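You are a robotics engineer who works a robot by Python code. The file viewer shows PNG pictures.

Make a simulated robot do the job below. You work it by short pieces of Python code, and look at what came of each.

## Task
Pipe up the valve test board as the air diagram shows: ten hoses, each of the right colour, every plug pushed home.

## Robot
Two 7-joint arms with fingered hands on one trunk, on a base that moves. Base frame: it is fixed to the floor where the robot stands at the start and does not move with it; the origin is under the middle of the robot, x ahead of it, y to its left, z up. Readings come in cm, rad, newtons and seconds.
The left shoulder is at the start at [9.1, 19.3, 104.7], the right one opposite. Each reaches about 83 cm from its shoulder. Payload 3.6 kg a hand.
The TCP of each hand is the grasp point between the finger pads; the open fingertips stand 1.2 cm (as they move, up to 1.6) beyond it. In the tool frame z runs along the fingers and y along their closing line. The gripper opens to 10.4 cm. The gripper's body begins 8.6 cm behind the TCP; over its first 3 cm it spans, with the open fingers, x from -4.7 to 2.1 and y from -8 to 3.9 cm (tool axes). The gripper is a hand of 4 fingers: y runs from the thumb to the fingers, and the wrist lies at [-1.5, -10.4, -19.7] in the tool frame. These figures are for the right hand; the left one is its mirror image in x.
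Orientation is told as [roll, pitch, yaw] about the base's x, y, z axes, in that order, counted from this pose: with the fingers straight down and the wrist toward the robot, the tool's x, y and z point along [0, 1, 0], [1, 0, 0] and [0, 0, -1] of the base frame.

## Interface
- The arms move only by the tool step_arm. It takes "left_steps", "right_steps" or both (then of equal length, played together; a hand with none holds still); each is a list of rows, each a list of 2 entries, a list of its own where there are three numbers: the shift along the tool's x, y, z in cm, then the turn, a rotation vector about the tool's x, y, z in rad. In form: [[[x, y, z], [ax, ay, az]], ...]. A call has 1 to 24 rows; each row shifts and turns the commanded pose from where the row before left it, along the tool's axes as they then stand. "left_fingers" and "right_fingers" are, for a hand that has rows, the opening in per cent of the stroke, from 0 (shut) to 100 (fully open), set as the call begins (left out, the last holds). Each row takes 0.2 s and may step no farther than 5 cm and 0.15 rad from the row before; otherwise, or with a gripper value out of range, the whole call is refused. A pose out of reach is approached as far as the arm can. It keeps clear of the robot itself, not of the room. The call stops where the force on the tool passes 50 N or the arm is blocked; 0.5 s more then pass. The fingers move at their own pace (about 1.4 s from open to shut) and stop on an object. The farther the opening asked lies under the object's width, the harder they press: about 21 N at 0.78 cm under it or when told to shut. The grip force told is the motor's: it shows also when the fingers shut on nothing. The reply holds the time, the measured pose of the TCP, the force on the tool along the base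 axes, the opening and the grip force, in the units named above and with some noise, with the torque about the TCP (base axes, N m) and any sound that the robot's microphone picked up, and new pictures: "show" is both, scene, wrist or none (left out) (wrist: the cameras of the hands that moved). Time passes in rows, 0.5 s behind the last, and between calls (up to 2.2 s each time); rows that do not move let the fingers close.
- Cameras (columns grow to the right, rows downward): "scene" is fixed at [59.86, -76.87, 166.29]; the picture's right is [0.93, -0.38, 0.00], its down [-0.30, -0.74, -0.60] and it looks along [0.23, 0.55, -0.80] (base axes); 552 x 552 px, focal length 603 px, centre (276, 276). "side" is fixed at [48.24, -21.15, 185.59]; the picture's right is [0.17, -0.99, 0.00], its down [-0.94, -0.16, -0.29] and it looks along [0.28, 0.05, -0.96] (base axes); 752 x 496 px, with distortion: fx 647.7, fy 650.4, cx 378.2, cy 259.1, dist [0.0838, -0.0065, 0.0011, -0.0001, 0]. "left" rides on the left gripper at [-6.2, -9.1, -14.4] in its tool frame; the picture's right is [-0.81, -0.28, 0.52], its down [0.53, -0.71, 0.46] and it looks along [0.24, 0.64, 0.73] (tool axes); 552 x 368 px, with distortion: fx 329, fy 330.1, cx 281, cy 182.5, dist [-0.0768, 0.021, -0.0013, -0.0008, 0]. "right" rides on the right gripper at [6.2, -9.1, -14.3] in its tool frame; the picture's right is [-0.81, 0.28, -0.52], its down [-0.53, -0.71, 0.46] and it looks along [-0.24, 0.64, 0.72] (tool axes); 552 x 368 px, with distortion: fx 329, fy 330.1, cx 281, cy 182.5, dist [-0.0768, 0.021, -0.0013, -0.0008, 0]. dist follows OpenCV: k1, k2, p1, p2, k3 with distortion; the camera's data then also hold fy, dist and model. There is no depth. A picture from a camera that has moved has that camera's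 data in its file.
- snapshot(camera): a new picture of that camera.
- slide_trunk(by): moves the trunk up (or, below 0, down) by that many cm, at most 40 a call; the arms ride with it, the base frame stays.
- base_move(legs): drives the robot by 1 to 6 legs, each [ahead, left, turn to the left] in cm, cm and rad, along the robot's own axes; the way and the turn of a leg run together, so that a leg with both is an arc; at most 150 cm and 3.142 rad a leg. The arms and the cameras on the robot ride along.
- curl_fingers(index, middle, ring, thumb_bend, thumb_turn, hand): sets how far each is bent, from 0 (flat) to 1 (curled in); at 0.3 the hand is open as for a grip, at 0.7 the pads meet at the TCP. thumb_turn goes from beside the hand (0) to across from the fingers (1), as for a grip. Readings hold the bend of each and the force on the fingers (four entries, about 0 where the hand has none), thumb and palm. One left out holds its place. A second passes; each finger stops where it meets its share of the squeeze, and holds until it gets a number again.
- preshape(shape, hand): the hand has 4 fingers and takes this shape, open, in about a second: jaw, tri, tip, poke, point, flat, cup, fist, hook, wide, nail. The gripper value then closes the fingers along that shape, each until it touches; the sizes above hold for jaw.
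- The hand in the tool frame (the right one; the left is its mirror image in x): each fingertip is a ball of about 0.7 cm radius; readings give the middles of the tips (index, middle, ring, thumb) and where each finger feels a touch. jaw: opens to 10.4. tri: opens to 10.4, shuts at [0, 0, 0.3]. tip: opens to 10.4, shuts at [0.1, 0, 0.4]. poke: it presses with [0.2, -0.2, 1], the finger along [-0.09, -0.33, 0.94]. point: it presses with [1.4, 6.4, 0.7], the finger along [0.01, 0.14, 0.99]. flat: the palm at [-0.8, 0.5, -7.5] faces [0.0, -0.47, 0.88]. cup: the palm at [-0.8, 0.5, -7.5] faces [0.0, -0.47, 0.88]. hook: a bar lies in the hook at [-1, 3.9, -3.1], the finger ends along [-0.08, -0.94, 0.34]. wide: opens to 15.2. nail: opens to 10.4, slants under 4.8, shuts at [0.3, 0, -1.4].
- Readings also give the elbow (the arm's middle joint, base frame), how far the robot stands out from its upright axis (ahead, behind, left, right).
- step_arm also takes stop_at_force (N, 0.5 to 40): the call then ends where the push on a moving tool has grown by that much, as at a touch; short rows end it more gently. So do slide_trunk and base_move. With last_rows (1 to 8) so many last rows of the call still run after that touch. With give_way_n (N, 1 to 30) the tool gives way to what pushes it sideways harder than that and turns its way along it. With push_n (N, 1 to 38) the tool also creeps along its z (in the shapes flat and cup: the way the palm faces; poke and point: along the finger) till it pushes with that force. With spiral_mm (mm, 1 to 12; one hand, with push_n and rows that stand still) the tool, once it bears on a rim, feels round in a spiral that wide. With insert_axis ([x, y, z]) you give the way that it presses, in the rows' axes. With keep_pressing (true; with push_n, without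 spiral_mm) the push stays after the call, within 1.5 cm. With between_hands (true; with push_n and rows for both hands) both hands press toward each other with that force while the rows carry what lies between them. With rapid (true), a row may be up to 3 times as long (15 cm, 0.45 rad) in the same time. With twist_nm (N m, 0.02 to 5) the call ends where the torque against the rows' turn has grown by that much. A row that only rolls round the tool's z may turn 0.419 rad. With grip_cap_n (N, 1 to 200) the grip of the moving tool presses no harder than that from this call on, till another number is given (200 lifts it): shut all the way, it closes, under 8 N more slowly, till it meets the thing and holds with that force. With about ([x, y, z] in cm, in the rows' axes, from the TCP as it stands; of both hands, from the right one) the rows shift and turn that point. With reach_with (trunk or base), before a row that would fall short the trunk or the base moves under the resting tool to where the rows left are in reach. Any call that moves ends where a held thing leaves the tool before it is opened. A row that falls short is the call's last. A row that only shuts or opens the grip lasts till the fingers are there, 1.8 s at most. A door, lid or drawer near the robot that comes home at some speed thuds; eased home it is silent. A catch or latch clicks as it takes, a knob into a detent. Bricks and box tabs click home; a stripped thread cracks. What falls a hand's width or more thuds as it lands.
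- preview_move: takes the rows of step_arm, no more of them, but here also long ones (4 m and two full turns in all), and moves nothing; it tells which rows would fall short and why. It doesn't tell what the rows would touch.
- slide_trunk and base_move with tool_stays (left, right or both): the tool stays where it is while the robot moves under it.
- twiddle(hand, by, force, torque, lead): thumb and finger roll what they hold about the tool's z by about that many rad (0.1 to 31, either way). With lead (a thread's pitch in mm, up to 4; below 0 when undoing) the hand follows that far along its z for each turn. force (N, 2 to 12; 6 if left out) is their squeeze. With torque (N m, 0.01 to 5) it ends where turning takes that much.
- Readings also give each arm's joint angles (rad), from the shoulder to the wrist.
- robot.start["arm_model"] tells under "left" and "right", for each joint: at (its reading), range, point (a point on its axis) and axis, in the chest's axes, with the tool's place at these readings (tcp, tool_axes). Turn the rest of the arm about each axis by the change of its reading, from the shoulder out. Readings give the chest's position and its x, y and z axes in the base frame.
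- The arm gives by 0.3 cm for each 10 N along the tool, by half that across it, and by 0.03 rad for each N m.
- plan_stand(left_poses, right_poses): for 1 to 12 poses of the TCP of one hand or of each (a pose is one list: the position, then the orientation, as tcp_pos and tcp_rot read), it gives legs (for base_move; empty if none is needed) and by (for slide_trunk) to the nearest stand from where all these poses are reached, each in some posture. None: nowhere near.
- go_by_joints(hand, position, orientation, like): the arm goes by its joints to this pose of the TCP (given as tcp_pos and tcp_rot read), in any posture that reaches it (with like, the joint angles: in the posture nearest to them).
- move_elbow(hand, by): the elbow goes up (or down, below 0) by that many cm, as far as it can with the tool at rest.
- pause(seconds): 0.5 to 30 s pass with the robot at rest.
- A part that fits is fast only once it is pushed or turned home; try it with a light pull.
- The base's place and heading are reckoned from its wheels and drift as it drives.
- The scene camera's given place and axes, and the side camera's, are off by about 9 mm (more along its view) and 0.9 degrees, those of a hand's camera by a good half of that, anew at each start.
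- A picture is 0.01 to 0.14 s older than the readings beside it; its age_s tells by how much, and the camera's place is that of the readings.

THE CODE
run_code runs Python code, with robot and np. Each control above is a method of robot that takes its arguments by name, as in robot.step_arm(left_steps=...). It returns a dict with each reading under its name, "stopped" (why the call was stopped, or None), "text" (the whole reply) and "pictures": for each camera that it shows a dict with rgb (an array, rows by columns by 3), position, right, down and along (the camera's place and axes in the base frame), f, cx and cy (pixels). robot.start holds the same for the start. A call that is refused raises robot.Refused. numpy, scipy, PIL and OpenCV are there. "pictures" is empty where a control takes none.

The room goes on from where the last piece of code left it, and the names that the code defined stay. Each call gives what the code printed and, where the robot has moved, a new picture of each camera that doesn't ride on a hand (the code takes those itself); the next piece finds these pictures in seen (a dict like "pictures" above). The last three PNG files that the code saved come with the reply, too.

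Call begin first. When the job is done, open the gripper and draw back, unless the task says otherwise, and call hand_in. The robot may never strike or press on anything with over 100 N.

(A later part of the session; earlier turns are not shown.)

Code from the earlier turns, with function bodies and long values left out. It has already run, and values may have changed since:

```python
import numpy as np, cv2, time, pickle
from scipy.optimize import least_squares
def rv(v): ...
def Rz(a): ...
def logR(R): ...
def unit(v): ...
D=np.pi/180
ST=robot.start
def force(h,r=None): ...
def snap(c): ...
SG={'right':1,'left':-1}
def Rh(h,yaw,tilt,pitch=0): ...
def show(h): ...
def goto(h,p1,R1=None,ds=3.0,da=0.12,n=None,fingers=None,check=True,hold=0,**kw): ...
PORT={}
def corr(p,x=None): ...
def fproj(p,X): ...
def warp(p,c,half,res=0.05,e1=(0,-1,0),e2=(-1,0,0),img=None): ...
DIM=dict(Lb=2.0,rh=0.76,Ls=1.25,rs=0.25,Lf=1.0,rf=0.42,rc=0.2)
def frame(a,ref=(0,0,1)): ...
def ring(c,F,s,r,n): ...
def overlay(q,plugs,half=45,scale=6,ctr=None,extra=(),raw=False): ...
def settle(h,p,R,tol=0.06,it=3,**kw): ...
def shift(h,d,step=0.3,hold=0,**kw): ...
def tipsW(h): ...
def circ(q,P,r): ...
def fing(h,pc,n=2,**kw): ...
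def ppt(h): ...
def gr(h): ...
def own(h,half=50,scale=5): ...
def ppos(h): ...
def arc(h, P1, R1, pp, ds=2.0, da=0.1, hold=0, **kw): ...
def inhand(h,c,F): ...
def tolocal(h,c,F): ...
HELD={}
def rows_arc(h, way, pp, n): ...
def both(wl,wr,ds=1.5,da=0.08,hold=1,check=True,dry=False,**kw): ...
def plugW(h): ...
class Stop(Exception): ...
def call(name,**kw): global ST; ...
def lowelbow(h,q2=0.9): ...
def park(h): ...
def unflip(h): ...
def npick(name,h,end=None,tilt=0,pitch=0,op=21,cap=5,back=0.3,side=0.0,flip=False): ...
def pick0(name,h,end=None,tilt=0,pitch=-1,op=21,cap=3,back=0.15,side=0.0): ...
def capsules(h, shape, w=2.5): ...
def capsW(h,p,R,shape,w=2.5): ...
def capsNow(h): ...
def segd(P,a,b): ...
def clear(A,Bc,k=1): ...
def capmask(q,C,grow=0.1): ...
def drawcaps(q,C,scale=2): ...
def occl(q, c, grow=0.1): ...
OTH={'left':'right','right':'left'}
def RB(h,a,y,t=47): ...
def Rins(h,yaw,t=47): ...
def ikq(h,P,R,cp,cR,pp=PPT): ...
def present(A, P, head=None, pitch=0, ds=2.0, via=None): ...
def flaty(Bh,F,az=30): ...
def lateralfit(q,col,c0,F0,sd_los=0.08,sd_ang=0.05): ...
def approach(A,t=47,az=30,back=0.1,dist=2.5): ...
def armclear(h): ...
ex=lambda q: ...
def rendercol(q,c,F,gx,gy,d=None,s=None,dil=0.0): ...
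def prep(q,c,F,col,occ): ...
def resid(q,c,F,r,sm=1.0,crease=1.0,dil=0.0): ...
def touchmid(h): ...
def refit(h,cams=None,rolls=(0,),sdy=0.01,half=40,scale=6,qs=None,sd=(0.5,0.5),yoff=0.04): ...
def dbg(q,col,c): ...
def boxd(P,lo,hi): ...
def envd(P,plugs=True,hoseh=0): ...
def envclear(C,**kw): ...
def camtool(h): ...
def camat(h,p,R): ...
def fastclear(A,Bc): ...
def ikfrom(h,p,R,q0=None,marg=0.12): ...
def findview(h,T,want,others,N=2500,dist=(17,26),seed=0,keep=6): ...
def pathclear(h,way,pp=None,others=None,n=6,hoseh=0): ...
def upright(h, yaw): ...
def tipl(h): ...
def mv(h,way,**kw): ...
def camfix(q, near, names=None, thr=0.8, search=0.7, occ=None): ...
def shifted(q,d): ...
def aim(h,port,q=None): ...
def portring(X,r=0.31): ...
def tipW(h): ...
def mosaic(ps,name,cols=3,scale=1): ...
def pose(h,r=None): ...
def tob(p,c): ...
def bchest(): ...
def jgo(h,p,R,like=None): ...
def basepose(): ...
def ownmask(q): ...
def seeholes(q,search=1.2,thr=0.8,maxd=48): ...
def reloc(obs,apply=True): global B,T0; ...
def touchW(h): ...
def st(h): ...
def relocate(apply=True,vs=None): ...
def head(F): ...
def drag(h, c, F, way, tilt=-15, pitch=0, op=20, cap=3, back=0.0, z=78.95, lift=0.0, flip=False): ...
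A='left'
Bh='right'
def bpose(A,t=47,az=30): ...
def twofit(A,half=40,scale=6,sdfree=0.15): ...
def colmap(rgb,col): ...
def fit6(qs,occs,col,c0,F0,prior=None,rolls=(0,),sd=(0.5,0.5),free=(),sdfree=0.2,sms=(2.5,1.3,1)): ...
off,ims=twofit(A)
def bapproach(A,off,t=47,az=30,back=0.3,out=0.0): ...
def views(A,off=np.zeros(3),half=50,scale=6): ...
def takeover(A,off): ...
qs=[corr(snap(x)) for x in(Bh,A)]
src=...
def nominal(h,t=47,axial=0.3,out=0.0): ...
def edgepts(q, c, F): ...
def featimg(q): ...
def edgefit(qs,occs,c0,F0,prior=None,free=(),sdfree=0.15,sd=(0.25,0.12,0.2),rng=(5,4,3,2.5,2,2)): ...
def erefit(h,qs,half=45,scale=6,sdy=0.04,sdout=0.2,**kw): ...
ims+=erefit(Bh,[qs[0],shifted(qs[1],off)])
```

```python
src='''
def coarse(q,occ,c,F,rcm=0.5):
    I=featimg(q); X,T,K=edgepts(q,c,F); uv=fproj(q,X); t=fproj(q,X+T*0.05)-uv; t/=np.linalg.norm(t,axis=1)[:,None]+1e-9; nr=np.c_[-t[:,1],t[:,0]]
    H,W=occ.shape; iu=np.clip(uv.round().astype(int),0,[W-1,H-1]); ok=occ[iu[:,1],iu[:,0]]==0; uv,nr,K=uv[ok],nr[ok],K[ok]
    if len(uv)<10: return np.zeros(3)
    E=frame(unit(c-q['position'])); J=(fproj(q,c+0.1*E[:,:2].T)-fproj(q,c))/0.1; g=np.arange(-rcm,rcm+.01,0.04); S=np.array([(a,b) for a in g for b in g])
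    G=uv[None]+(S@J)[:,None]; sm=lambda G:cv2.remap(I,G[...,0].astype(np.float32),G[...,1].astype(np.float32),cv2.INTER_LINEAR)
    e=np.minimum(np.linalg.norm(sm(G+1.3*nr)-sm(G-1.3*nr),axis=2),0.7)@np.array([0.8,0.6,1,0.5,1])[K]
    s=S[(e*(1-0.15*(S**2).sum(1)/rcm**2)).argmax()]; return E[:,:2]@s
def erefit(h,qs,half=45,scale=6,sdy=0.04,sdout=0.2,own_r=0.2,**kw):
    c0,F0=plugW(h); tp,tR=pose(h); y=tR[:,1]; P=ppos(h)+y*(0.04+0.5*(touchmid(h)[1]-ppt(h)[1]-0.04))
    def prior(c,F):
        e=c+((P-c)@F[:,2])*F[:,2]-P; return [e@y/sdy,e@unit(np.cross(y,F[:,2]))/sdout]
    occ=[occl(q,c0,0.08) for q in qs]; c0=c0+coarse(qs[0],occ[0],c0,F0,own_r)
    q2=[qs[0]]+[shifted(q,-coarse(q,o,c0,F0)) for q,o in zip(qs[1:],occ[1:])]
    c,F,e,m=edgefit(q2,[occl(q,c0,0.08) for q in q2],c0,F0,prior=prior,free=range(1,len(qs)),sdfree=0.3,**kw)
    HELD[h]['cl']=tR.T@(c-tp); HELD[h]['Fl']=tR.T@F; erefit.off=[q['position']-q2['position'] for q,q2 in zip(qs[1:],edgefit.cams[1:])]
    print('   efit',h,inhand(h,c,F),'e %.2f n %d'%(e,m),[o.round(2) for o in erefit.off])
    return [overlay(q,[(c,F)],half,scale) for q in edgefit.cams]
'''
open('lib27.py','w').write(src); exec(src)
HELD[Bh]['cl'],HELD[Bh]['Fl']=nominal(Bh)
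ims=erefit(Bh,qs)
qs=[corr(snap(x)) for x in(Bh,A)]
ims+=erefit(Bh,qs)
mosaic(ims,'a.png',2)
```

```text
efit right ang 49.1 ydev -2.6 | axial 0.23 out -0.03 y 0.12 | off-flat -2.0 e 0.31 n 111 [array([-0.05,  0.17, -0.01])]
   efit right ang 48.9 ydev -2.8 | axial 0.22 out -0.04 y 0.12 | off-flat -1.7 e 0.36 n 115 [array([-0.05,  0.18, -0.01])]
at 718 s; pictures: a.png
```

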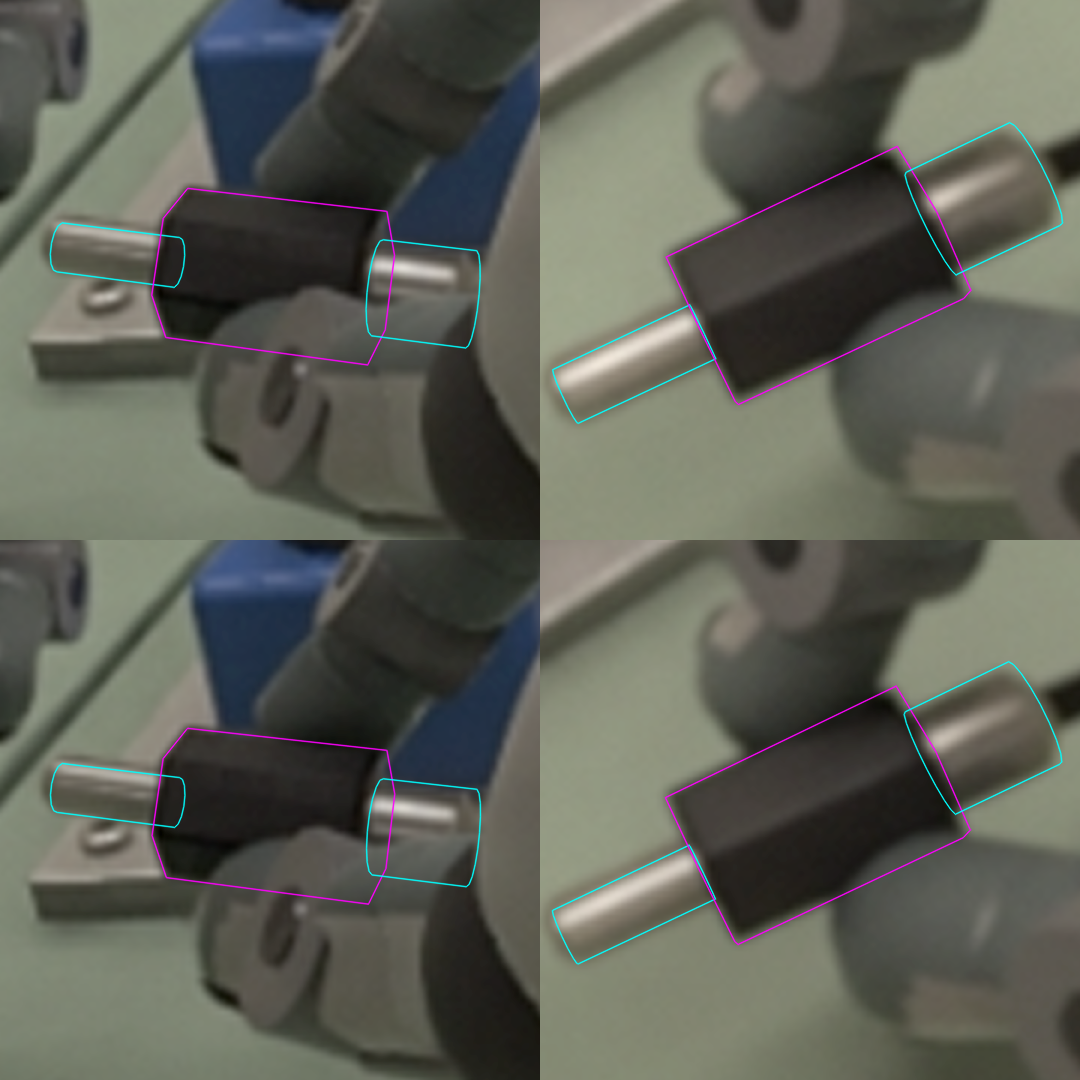

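```python
shift(A,[0,4,3],1.5); goto(A,[80,20,96],Rh(A,-10,15,0)); show(A); gr(Bh)
def inspose(h,port,yaw,z=0.0):
    R=upright(h,yaw); return PORT[port]+[0,0,z]-R@tipl(h),R
def survey(h,port,yaws=(45,60,75,90,105,120)):
    for yaw in yaws:
        p,R=inspose(h,port,yaw,-0.8); C=capsW(h,p,R,'tip',2.3); C2=[c for c in C if c[0] not in('i0','t0')]
        q=ikfrom(h,p+[0,0,1],R); q2=ikfrom(h,p+[0,0,1],R,q0=[1.6,0.3,-1.2,1.3,0.8,-0.8,0.3])
        print(yaw,envclear(C),envclear(C2),envclear(C2,hoseh=7),None if q is None else q.round(2),None if q2 is None else q2.round(2))
survey(Bh,'AIR')
```

```text
! left q2 1.47
left pos [79.95 19.82 95.99] tilt,pitch,yaw [-15.1   0.1  10.1] F [0.  0.3 0.5] w 1.68 gf 0.0 q [ 1.08  1.47 -0.46  1.97  1.3  -1.03  0.77]
  right w 0.71 gf 8.7 ff 8.5 8.5 tips [0.19 0.88 0.48] [ 0.09 -1.45  0.36] touch [[0.23, 0.51, 0.4], [0.11, -0.8, 0.27]] F [-0.3  0.   0.6]
45 (0.52, 't1', 2) (0.52, 't1', 2) (0.52, 't1', 2) None None
60 (0.65, 't1', 2) (0.65, 't1', 2) (0.65, 't1', 2) None None
75 (0.9, 't0', 1) (0.92, 't1', 2) (0.92, 't1', 2) [ 1.77 -0.17 -1.6   0.99  0.36 -0.69  0.09] [ 1.74 -0.17 -1.54  0.99  0.34 -0.71  0.04]
90 (0.9, 't0', 1) (1.46, 't1', 2) (1.46, 't1', 2) [ 1.99 -0.11 -1.97  1.02  0.62 -0.32  0.16] [ 1.79 -0.07 -1.6   1.02  0.68 -0.46 -0.32]
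105 (0.9, 't0', 1) (1.09, 'i1', 2) (1.09, 'i1', 2) [ 2.09 -0.14 -2.22  0.92  0.28  0.11  0.6 ] [ 1.88 -0.05 -1.75  0.92  1.78 -0.26 -1.36]
120 (0.84, 'i1', 2) (0.84, 'i1', 2) (0.84, 'i1', 2) [ 1.94 -0.14 -1.96  0.62 -0.23  0.56  0.71] [ 1.72 -0.13 -1.26  0.62  1.94 -0.72 -2.12]
at 721 s; pictures: scene, side
```

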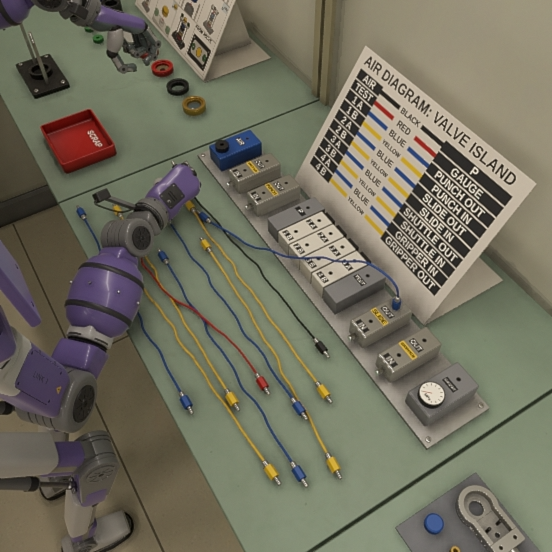

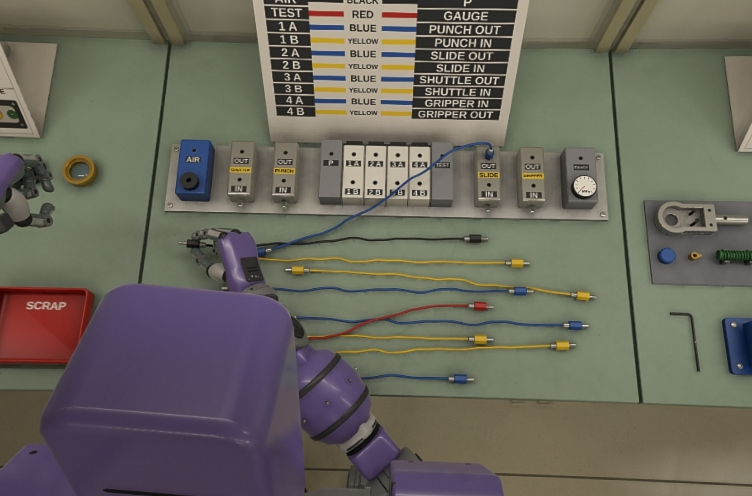

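```python
src='''
def carry(h,port,yaw=88,via=None,z=1.2,dry=False):
    p,R=inspose(h,port,yaw,z); pp=ppt(h); P=p+R@pp; P0,R0_=ppos(h),pose(h)[1]; w=logR(R0_.T@R)
    W=via or [(np.array([P0[0]+0.25*(P[0]-P0[0]),P0[1]+0.3*(P[1]-P0[1]),max(P0[2]+3,88.5)]),0.35),(np.array([P0[0]+0.75*(P[0]-P0[0]),P0[1]+0.85*(P[1]-P0[1]),89.5]),0.85)]
    W=[(np.array(X,float),R0_@rv(w*s)) for X,s in W]+[(P+[0,0,2],R),(P,R)]
    print('   path',pathclear(h,W,pp))
    if dry: return mv(h,W,dry=True)
    mv(h,W,ds=1.3,da=0.08,hold=2); gr(h); show(h)
def check(h,port,half=55,scale=6,**kw):
    q=corr(snap(h)); erefit(h,[q],sd=(0.12,0.06,0.05),**kw); e,d,q=aim(h,port,q); c,F=plugW(h); tip=tipW(h)+d; X=PORT[port]
    return e,d,overlay(shifted(q,d),[(c+d,F)],half,scale,ctr=tip,extra=[portring(X),np.array([[tip[0],tip[1],X[2]]])])
'''
open('lib28.py','w').write(src); exec(src)
lowelbow(A); show(A)
h=Bh; port='AIR'; carry(h,port,85,dry=True)
carry(h,port,85)
e,d,im=check(h,port); mosaic([im,snap(h)],'a.png',2)
```

```text
left pos [79.98 19.8  95.97] tilt,pitch,yaw [-15.1   0.   10.1] F [0.1 0.8 0.5] w 1.68 gf 0.1 q [ 0.81  1.13  0.04  1.97  1.13 -1.37  0.64]
   path [2.7, ('t1', 2), 11.1]
every row is in reach
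   path [2.7, ('t1', 2), 11.1]
  right w 0.71 gf 8.9 ff 8.7 8.6 tips [0.19 0.88 0.48] [ 0.06 -1.39  0.26] touch [[0.19, 0.5, 0.45], [0.04, -0.8, 0.22]] F [ 0.1 -0.  -0.4]
right pos [94.92  5.25 86.69] tilt,pitch,yaw [-49.   -2.9  85.3] F [ 0.1 -0.  -0.4] w 0.71 gf 8.9 q [ 1.83 -0.09 -1.65  1.03  0.56 -0.52 -0.09]
   efit right ang 52.0 ydev 1.1 | axial 0.36 out 0.08 y 0.06 | off-flat -3.2 e 0.45 n 54 []
   aim: cam shift [-0.02  0.04 -0.  ] ['AIR'] tip-port [0.06 0.31 1.16] axis [-0.045  0.073 -0.996]
at 729 s; pictures: scene, side, a.png
```

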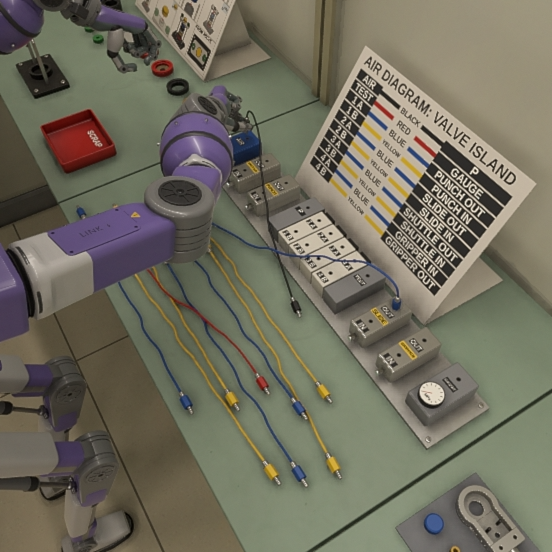

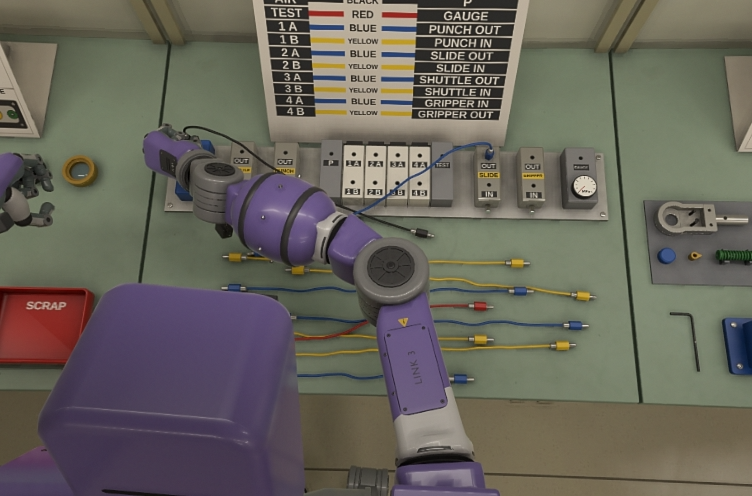

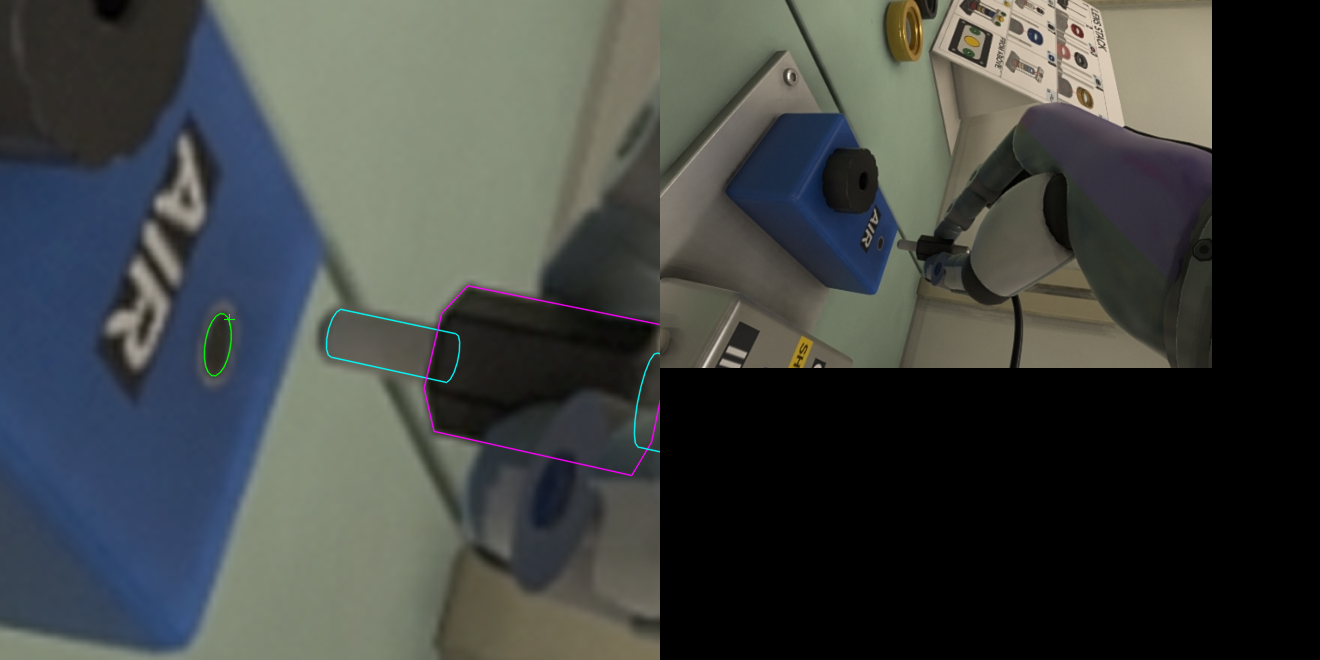

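```python
src='''
def goaim(h,port,d,z,yaw=None,tol=0.05):
    R=pose(h)[1]
    if yaw is not None: R=upright(h,yaw)
    settle(h,PORT[port]+[0,0,z]-d-R@tipl(h),R,tol=tol,it=3,ds=0.4,da=0.04); return R
def check(h,port,half=45,scale=6,sd=(0.1,0.025,0.04),**kw):
    q=corr(snap(h)); erefit(h,[q],sd=sd,sdout=0.1,**kw); e,d,q=aim(h,port,q); c,F=plugW(h); tip=tipW(h)+d; X=PORT[port]
    return e,d,overlay(shifted(q,d),[(c+d,F)],half,scale,ctr=tip,extra=[portring(X),np.array([[tip[0],tip[1],X[2]]])])
'''
open('lib29.py','w').write(src); exec(src)
HELD[h]['cl'],HELD[h]['Fl']=nominal(h,49,0.28,-0.03)
e,d,im=check(h,port); ims=[im]
goaim(h,port,d,0.35,85); e,d,im=check(h,port); ims.append(im)
goaim(h,port,d,0.2); e,d,im=check(h,port); ims.append(im); st(h)
mosaic(ims,'a.png',3)
```

```text
efit right ang 49.4 ydev -0.3 | axial 0.30 out 0.07 y 0.03 | off-flat -1.5 e 0.32 n 52 []
   aim: cam shift [-0.03  0.05 -0.  ] ['AIR'] tip-port [0.16 0.23 1.21] axis [-0.002  0.045 -0.999]
   efit right ang 49.0 ydev -1.4 | axial 0.28 out -0.06 y 0.09 | off-flat -2.3 e 0.33 n 55 []
   aim: cam shift [0. 0. 0.] [] tip-port [ 0.04 -0.1   0.22] axis [ 0.01 -0.02 -1.  ]
   efit right ang 50.6 ydev 0.3 | axial 0.25 out 0.15 y 0.03 | off-flat -3.4 e 0.49 n 52 []
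   aim: cam shift [0. 0. 0.] [] tip-port [0.03 0.02 0.11] axis [-0.016  0.012 -1.   ]
   pp [94.89  4.94 85.19] F [ 0.2 -0.3  0.9] w 0.68 ff 8.5 8.4 touch [94.94  5.72 85.07] [94.9   4.37 85.22]
at 733 s; pictures: scene, side, a.png
```

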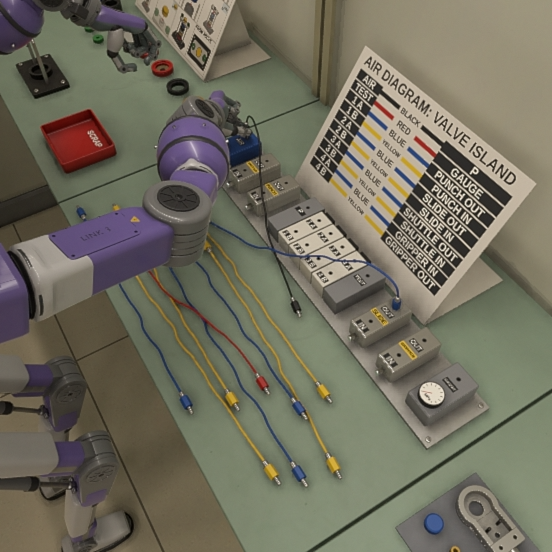

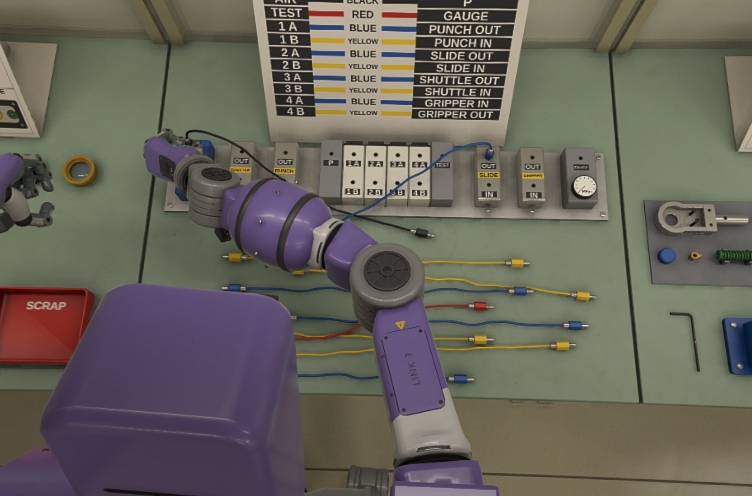

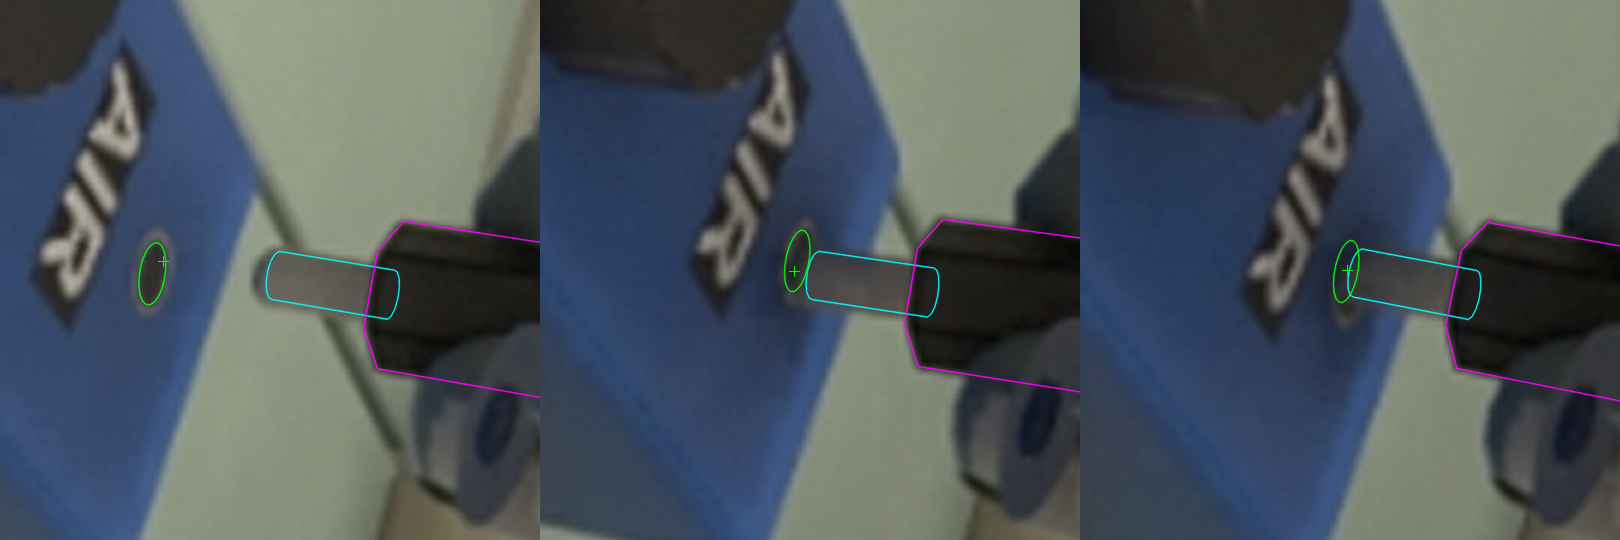

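```python
src='''
REF={}
def handmask(q,h,grow=0.3):
    C=[c for x in('left','right') for c in capsNow(x) if not(x==q['cam'] and c[0] in('w0','w1','cam','br'))]
    if h in HELD:
        c,F=plugW(h); a=F[:,2]; C+=[('b',c-a*2,c+a*0.6,0.65),('s',c,c+a*2.15,0.15)]
    return capmask(q,C,grow)
def patch(q,X,occ,half,res=0.04):
    im,_,uv=warp(q,X+[-1.35,0,0],half,res); g=np.log(im.astype(np.float32).mean(2)+8); g=cv2.GaussianBlur(g,(0,0),1.2)-cv2.GaussianBlur(g,(0,0),9)
    m=cv2.remap(occ,uv[...,0],uv[...,1],cv2.INTER_NEAREST,borderValue=1)==0
    return g,m.astype(np.float32)
def setref(h,port,q,d):
    q=shifted(q,d); occ=handmask(q,h); REF[port]=patch(q,PORT[port],occ,(1.75,1.0))
def track(h,port,q):
    X=PORT[port]; T,M=REF[port]; G,Mg=patch(q,X,handmask(q,h),(1.75+0.64,1.0+0.64)); mt=lambda a,b:cv2.matchTemplate(a,b,cv2.TM_CCORR)
    S=mt(G*Mg,T*M)/np.sqrt(mt(G*G*Mg,M)*mt(Mg,T*T*M)+1e-6); j,i=np.unravel_index(S.argmax(),S.shape)
    if min(i,j)==0 or i==S.shape[1]-1 or j==S.shape[0]-1: return None,0
    dx=0.5*(S[j,i-1]-S[j,i+1])/(S[j,i-1]-2*S[j,i]+S[j,i+1]); dy=0.5*(S[j-1,i]-S[j+1,i])/(S[j-1,i]-2*S[j,i]+S[j+1,i])
    s=np.array([-(j+dy-16)*0.04,-(i+dx-16)*0.04,0]); los=unit(X+[-1.35,0,0]-q['position']); return -(s-(s@los)*los),float(S[j,i])
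def check(h,port,ref=False,fit=True,half=45,scale=6,sd=(0.1,0.02,0.04),**kw):
    q=corr(snap(h)); X=PORT[port]
    if fit: erefit(h,[q],sd=sd,sdout=0.06,**kw)
    if ref:
        d,used=camfix(q,X,occ=handmask(q,h)); setref(h,port,q,d); info=used
        if port not in used: print('   ! port not seen')
    else:
        d,info=track(h,port,q); info=round(info,2)
        if d is None or info<0.6: print('   ! no track',info); d=np.zeros(3)
    c,F=plugW(h); tip=tipW(h)+d; print('   cam shift',d.round(2),info,'tip-port',(tip-X).round(2),'axis',F[:,2].round(3))
    return tip-X,d,overlay(shifted(q,d),[(c+d,F)],half,scale,ctr=tip,extra=[portring(X),np.array([[tip[0],tip[1],X[2]]])])
def servo(h,port,e,z,it=3,tol=0.07,**kw):
    ims=[]
    for i in range(it):
        shift(h,np.array([0,0,z])-e,0.25,hold=2,stop_at_force=2.5); e,d,im=check(h,port,**kw); ims.append(im)
        if np.linalg.norm(e[:2])<tol and abs(e[2]-z)<0.15: break
    return e,d,ims
'''
open('lib30.py','w').write(src); exec(src)
shift(h,[0,0,1.0],0.3,hold=2)
HELD[h]['cl'],HELD[h]['Fl']=nominal(h,49,0.28,-0.03)
e,d,im=check(h,port,ref=True); ims=[im]
e,d,i2=servo(h,port,e,0.25); ims+=i2
mosaic(ims,'a.png',3)
```

```text
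efit right ang 49.8 ydev 0.6 | axial 0.43 out 0.04 y 0.05 | off-flat -0.1 e 0.29 n 54 []
   cam shift [-0.04  0.06 -0.01] ['AIR'] tip-port [0.03 0.06 0.93] axis [-0.001  0.016 -1.   ]
   efit right ang 49.8 ydev 0.1 | axial 0.45 out -0.02 y 0.10 | off-flat -2.1 e 0.32 n 56 []
   cam shift [0.03 0.05 0.11] 0.97 tip-port [-0.06 -0.04  0.35] axis [-0.002  0.006 -1.   ]
   efit right ang 49.9 ydev -0.1 | axial 0.23 out -0.01 y 0.11 | off-flat -3.6 e 0.44 n 54 []
   cam shift [-0.01 -0.01 -0.03] 0.98 tip-port [-0.06 -0.07  0.24] axis [-0.004  0.003 -1.   ]
   efit right ang 49.7 ydev -0.2 | axial 0.21 out -0.02 y 0.11 | off-flat -4.1 e 0.44 n 53 []
   cam shift [-0.01 -0.01 -0.03] 0.98 tip-port [-0.06 -0.09  0.26] axis [-0.001  0.001 -1.   ]
at 738 s; pictures: scene, side, a.png
```

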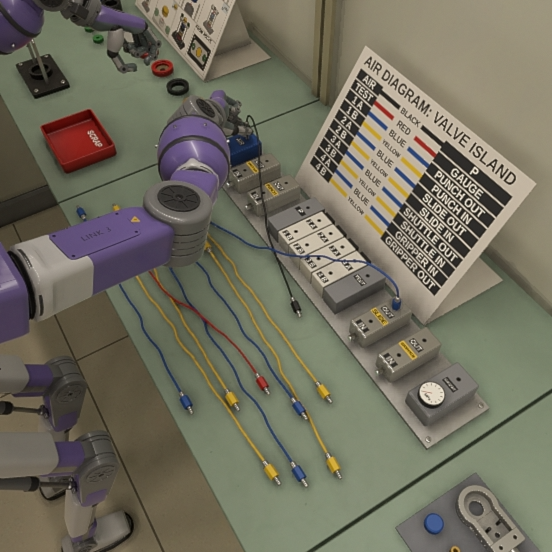

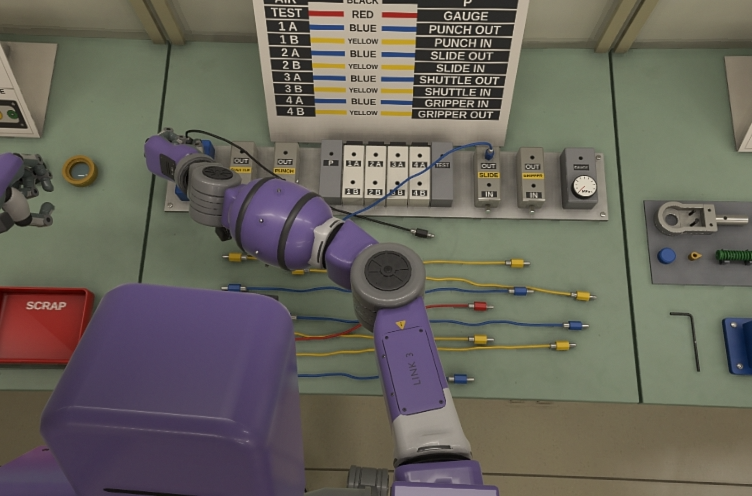

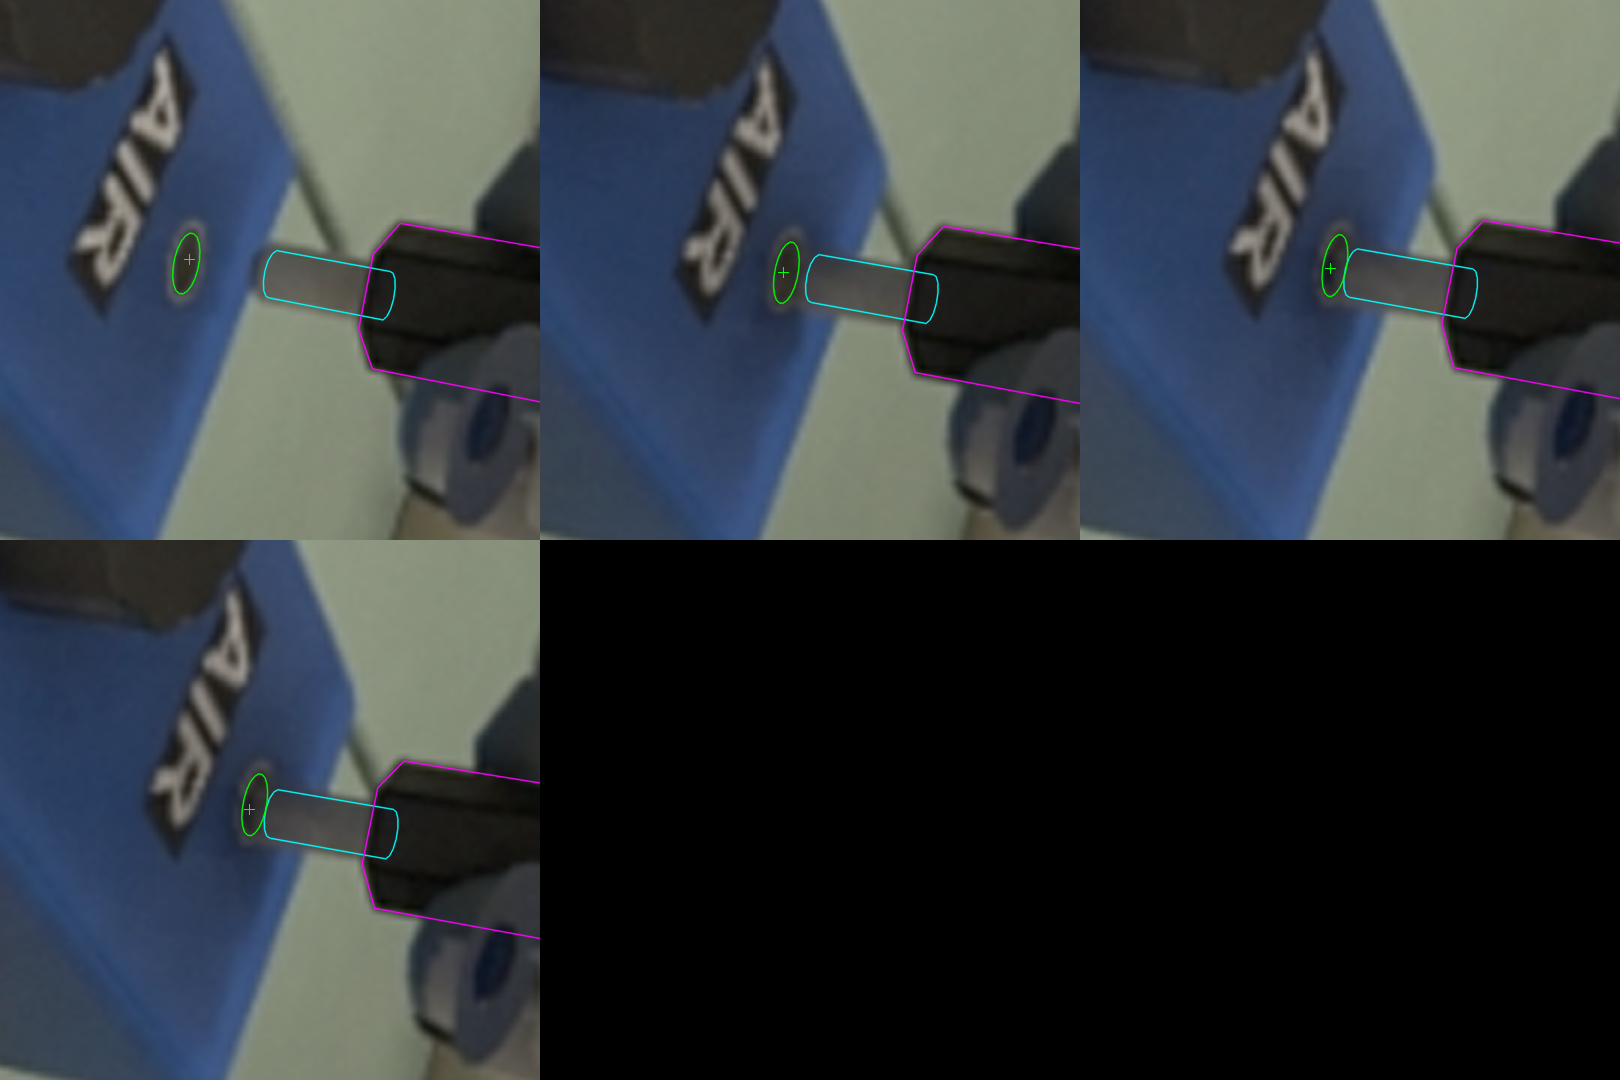

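```python
src='''
SOUNDS=[]
_call1=globals().get('_call1') or call
def call(name,**kw):
    r=_call1(name,**kw)
    for l in r.get('text','').split('\\n'):
        if l.startswith('heard'): SOUNDS.append((r.get('t'),l))
    return r
def snapped(n0): return any('snap' in s[1] or 'click' in s[1] for s in SOUNDS[n0:])
def enter(h,port,e,fmax=8.5,n=12,step=0.22):
    X=PORT[port]; n0=len(SOUNDS); ims=[]; lat=np.array([-e[0],-e[1],0])*0.7
    for i in range(n):
        shift(h,lat+[0,0,-step],0.075,hold=2); f=force(h); lat=np.array([f[0],f[1],0])*0.03
        q=corr(snap(h)); d,s=track(h,port,q); d=np.zeros(3) if d is None or s<0.6 else d
        e=tipW(h)+d-X; print('   tip',e.round(2),'F',f.round(1),'w',ST[h+'_grip_width'],'%.2f'%s)
        c,F=plugW(h); ims.append(overlay(shifted(q,d),[(c+d,F)],40,5,ctr=X+[0,0,1],extra=[portring(X)]))
        if snapped(n0) or f[2]>fmax or (f[2]>3 and e[2]>-0.15): break
    return e,d,ims
'''
open('lib31.py','w').write(src); exec(src)
HELD[h]['cl'],HELD[h]['Fl']=nominal(h,49.7,0.3,-0.02); erefit(h,[corr(snap(h))],sd=(0.06,0.02,0.04),sdout=0.05)
e,d,ims=enter(h,port,e)
mosaic(ims,'a.png',4)
```

```text
efit right ang 49.5 ydev -0.1 | axial 0.22 out -0.01 y 0.11 | off-flat -0.9 e 0.42 n 53 []
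   tip [0.11 0.22 0.07] F [ 0.2 -0.1  0.2] w 0.68 0.96
   tip [0.14 0.17 0.16] F [0.3 0.3 0.6] w 0.68 0.96
   tip [ 0.04  0.12 -0.25] F [0.3 0.1 2.7] w 0.67 0.96
   tip [ 0.02  0.23 -0.3 ] F [0.2 0.3 4.1] w 0.67 0.97
   tip [ 0.04  0.24 -0.53] F [-0.1 -0.5  4.1] w 0.68 0.94
   tip [ 0.06  0.26 -0.5 ] F [ 0.3 -0.4  7.3] w 0.68 0.91
   tip [-0.04  0.2  -0.63] F [-1.  -1.1  9.3] w 0.68 0.91
at 745 s; pictures: scene, side, a.png
```

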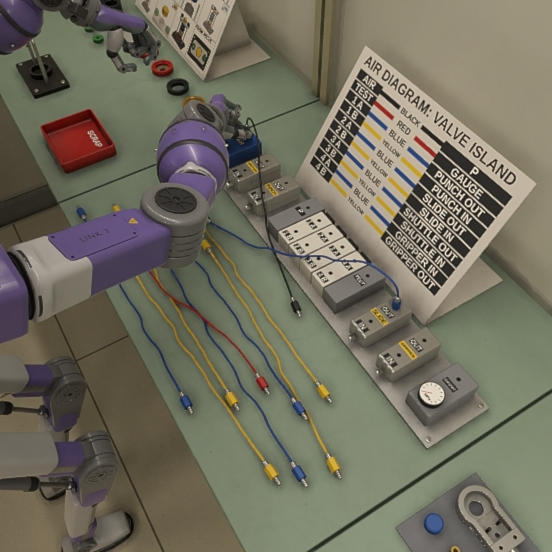

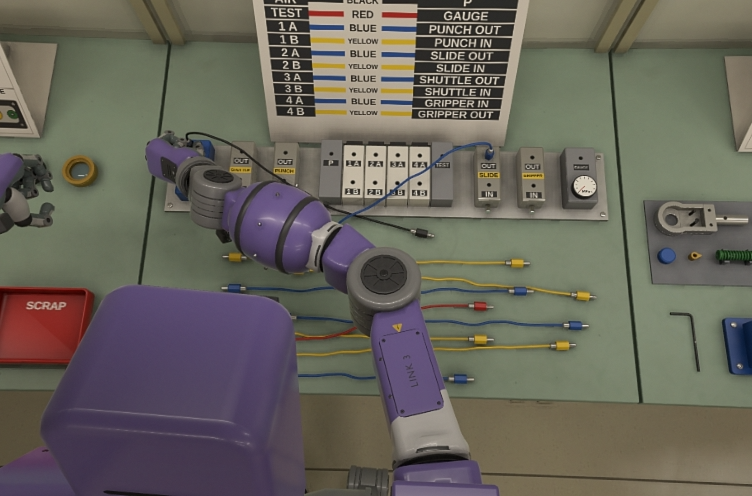

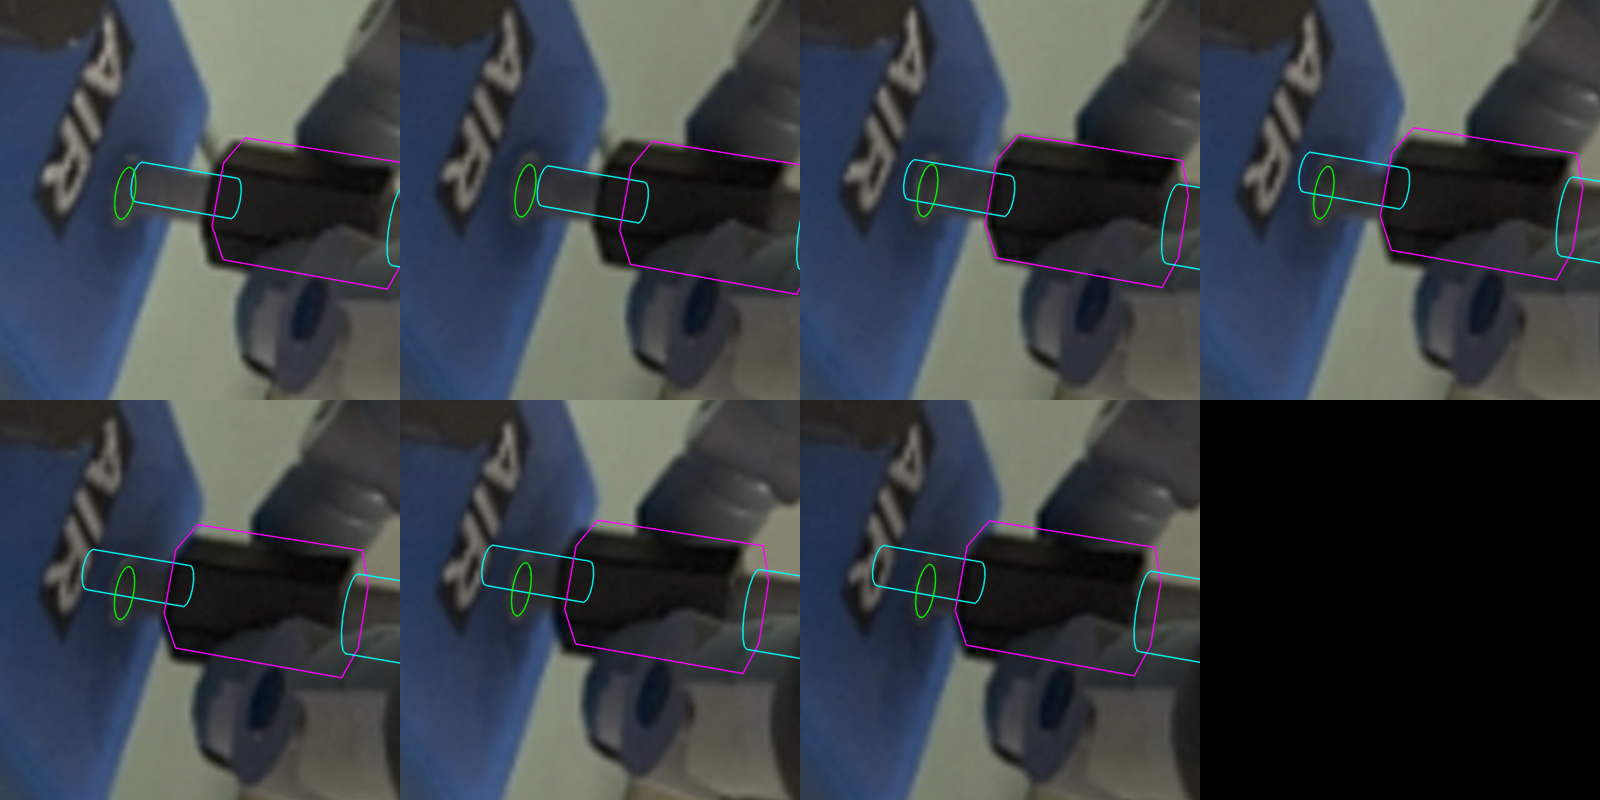

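```python
src='''
def relax(h,f0=1.5,n=8):
    for i in range(n):
        f=force(h)
        if f[2]<f0: break
        shift(h,[0,0,min(0.5,max(0.12,(f[2]-0.5)*0.085))],0.12,hold=2)
def toferrule(h,port,dz=None):
    c,F=plugW(h); a=F[:,2]; Pk=c-a*1.55; R=pose(h)[1]
    if dz is not None: Pk[2]=PORT[port][2]+dz
    relax(h); fing(h,17,3); pp=ppt(h)+[0,0.08,0]
    goto(h,Pk-R@pp,R,ds=0.4,hold=1,check=False); settle(h,Pk-R@pp,R,tol=0.08,it=3); im=[own(h,50,5)]
    fing(h,0,5,grip_cap_n=4); st(h); im.append(own(h,50,5)); return im
def push(h,port,fmax=15,n=12,lim=22):
    n0=len(SOUNDS); fing(h,0,2,grip_cap_n=9); lat=np.zeros(3); ims=[]
    for i in range(n):
        shift(h,lat+[0,0,-0.27],0.07,hold=2); st(h); f=force(h); lat=np.array([f[0],f[1],0])*0.03
        if (snapped(n0) and f[2]>fmax-2) or f[2]>lim or ST[h+'_grip_width']>0.55: break
    return snapped(n0)
'''
open('lib32.py','w').write(src); exec(src)
ims=toferrule(h,port)
mosaic(ims,'a.png',4)
```

```text
pp [94.74  4.65 85.83] F [-0.7  0.8  0.6] w 0.0 ff 5.9 3.7 touch [95.07  4.97 85.61] [95.02  4.26 86.02]
at 754 s; pictures: scene, side, a.png
```

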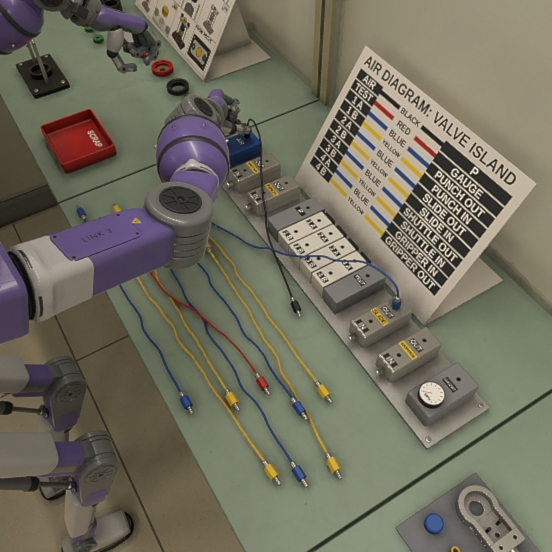

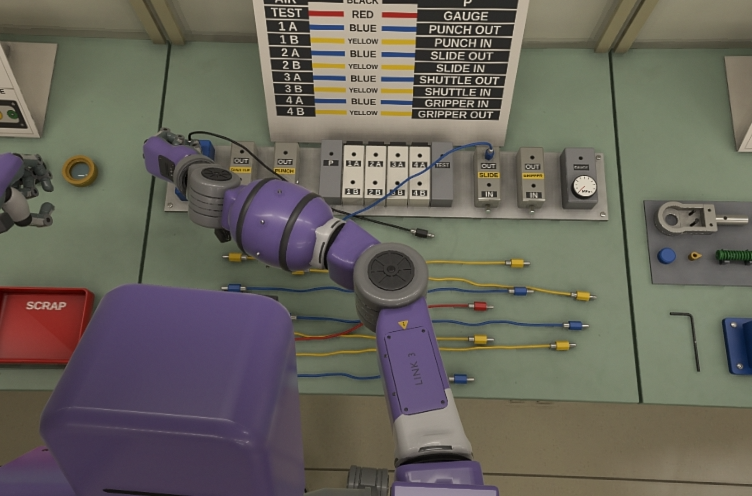

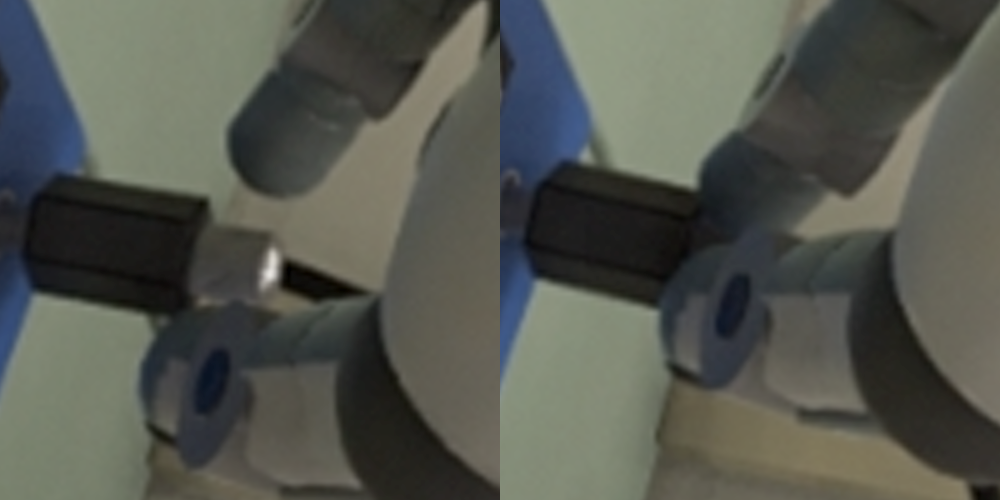

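```python
src='''
def pinchoff(h):
    t=touchW(h)
    if t[0] is None or t[1] is None: return None
    m=(t[0]+t[1])/2; tp,R=pose(h); y=unit(R[:,1]*[1,1,0]); n=np.cross([0,0,1],y); return m,((m-ppos(h))@n)*n,y,np.linalg.norm(t[0]-t[1])
def centre(h,it=3,tol=0.13):
    for i in range(it):
        r=pinchoff(h)
        if r is None: raise Stop('no two touches')
        m,e,y,dist=r; print('   pinch off',e.round(2),'span %.2f'%dist)
        if np.linalg.norm(e)<tol: return
        R=pose(h)[1]; P=ppos(h); P=P+1.5*e+y*((m-P)@y); fing(h,15,3); pp=ppt(h)+[0,0.08,0]
        settle(h,P-R@pp,R,tol=0.07,it=3); fing(h,0,5,grip_cap_n=4); st(h)
'''
open('lib33.py','w').write(src); exec(src)
centre(h); gr(h)
mosaic([own(h,50,5)],'a.png',4)
```

```text
pinch off [ 0.31 -0.03 -0.  ] span 0.82
   pp [95.11  4.74 85.66] F [-0.   0.7  0. ] w 0.48 ff 4.7 3.4 touch [95.1   5.3  85.55] [95.04  4.23 85.78]
   pinch off [-0.04  0.    0.  ] span 1.10
  right w 0.48 gf 4.3 ff 4.7 3.4 tips [0.14 1.05 0.38] [ 0.05 -0.94  0.34] touch [[0.22, 0.62, 0.39], [0.02, -0.45, 0.27]] F [-0.   0.7  0. ]
at 760 s; pictures: scene, side, a.png
```

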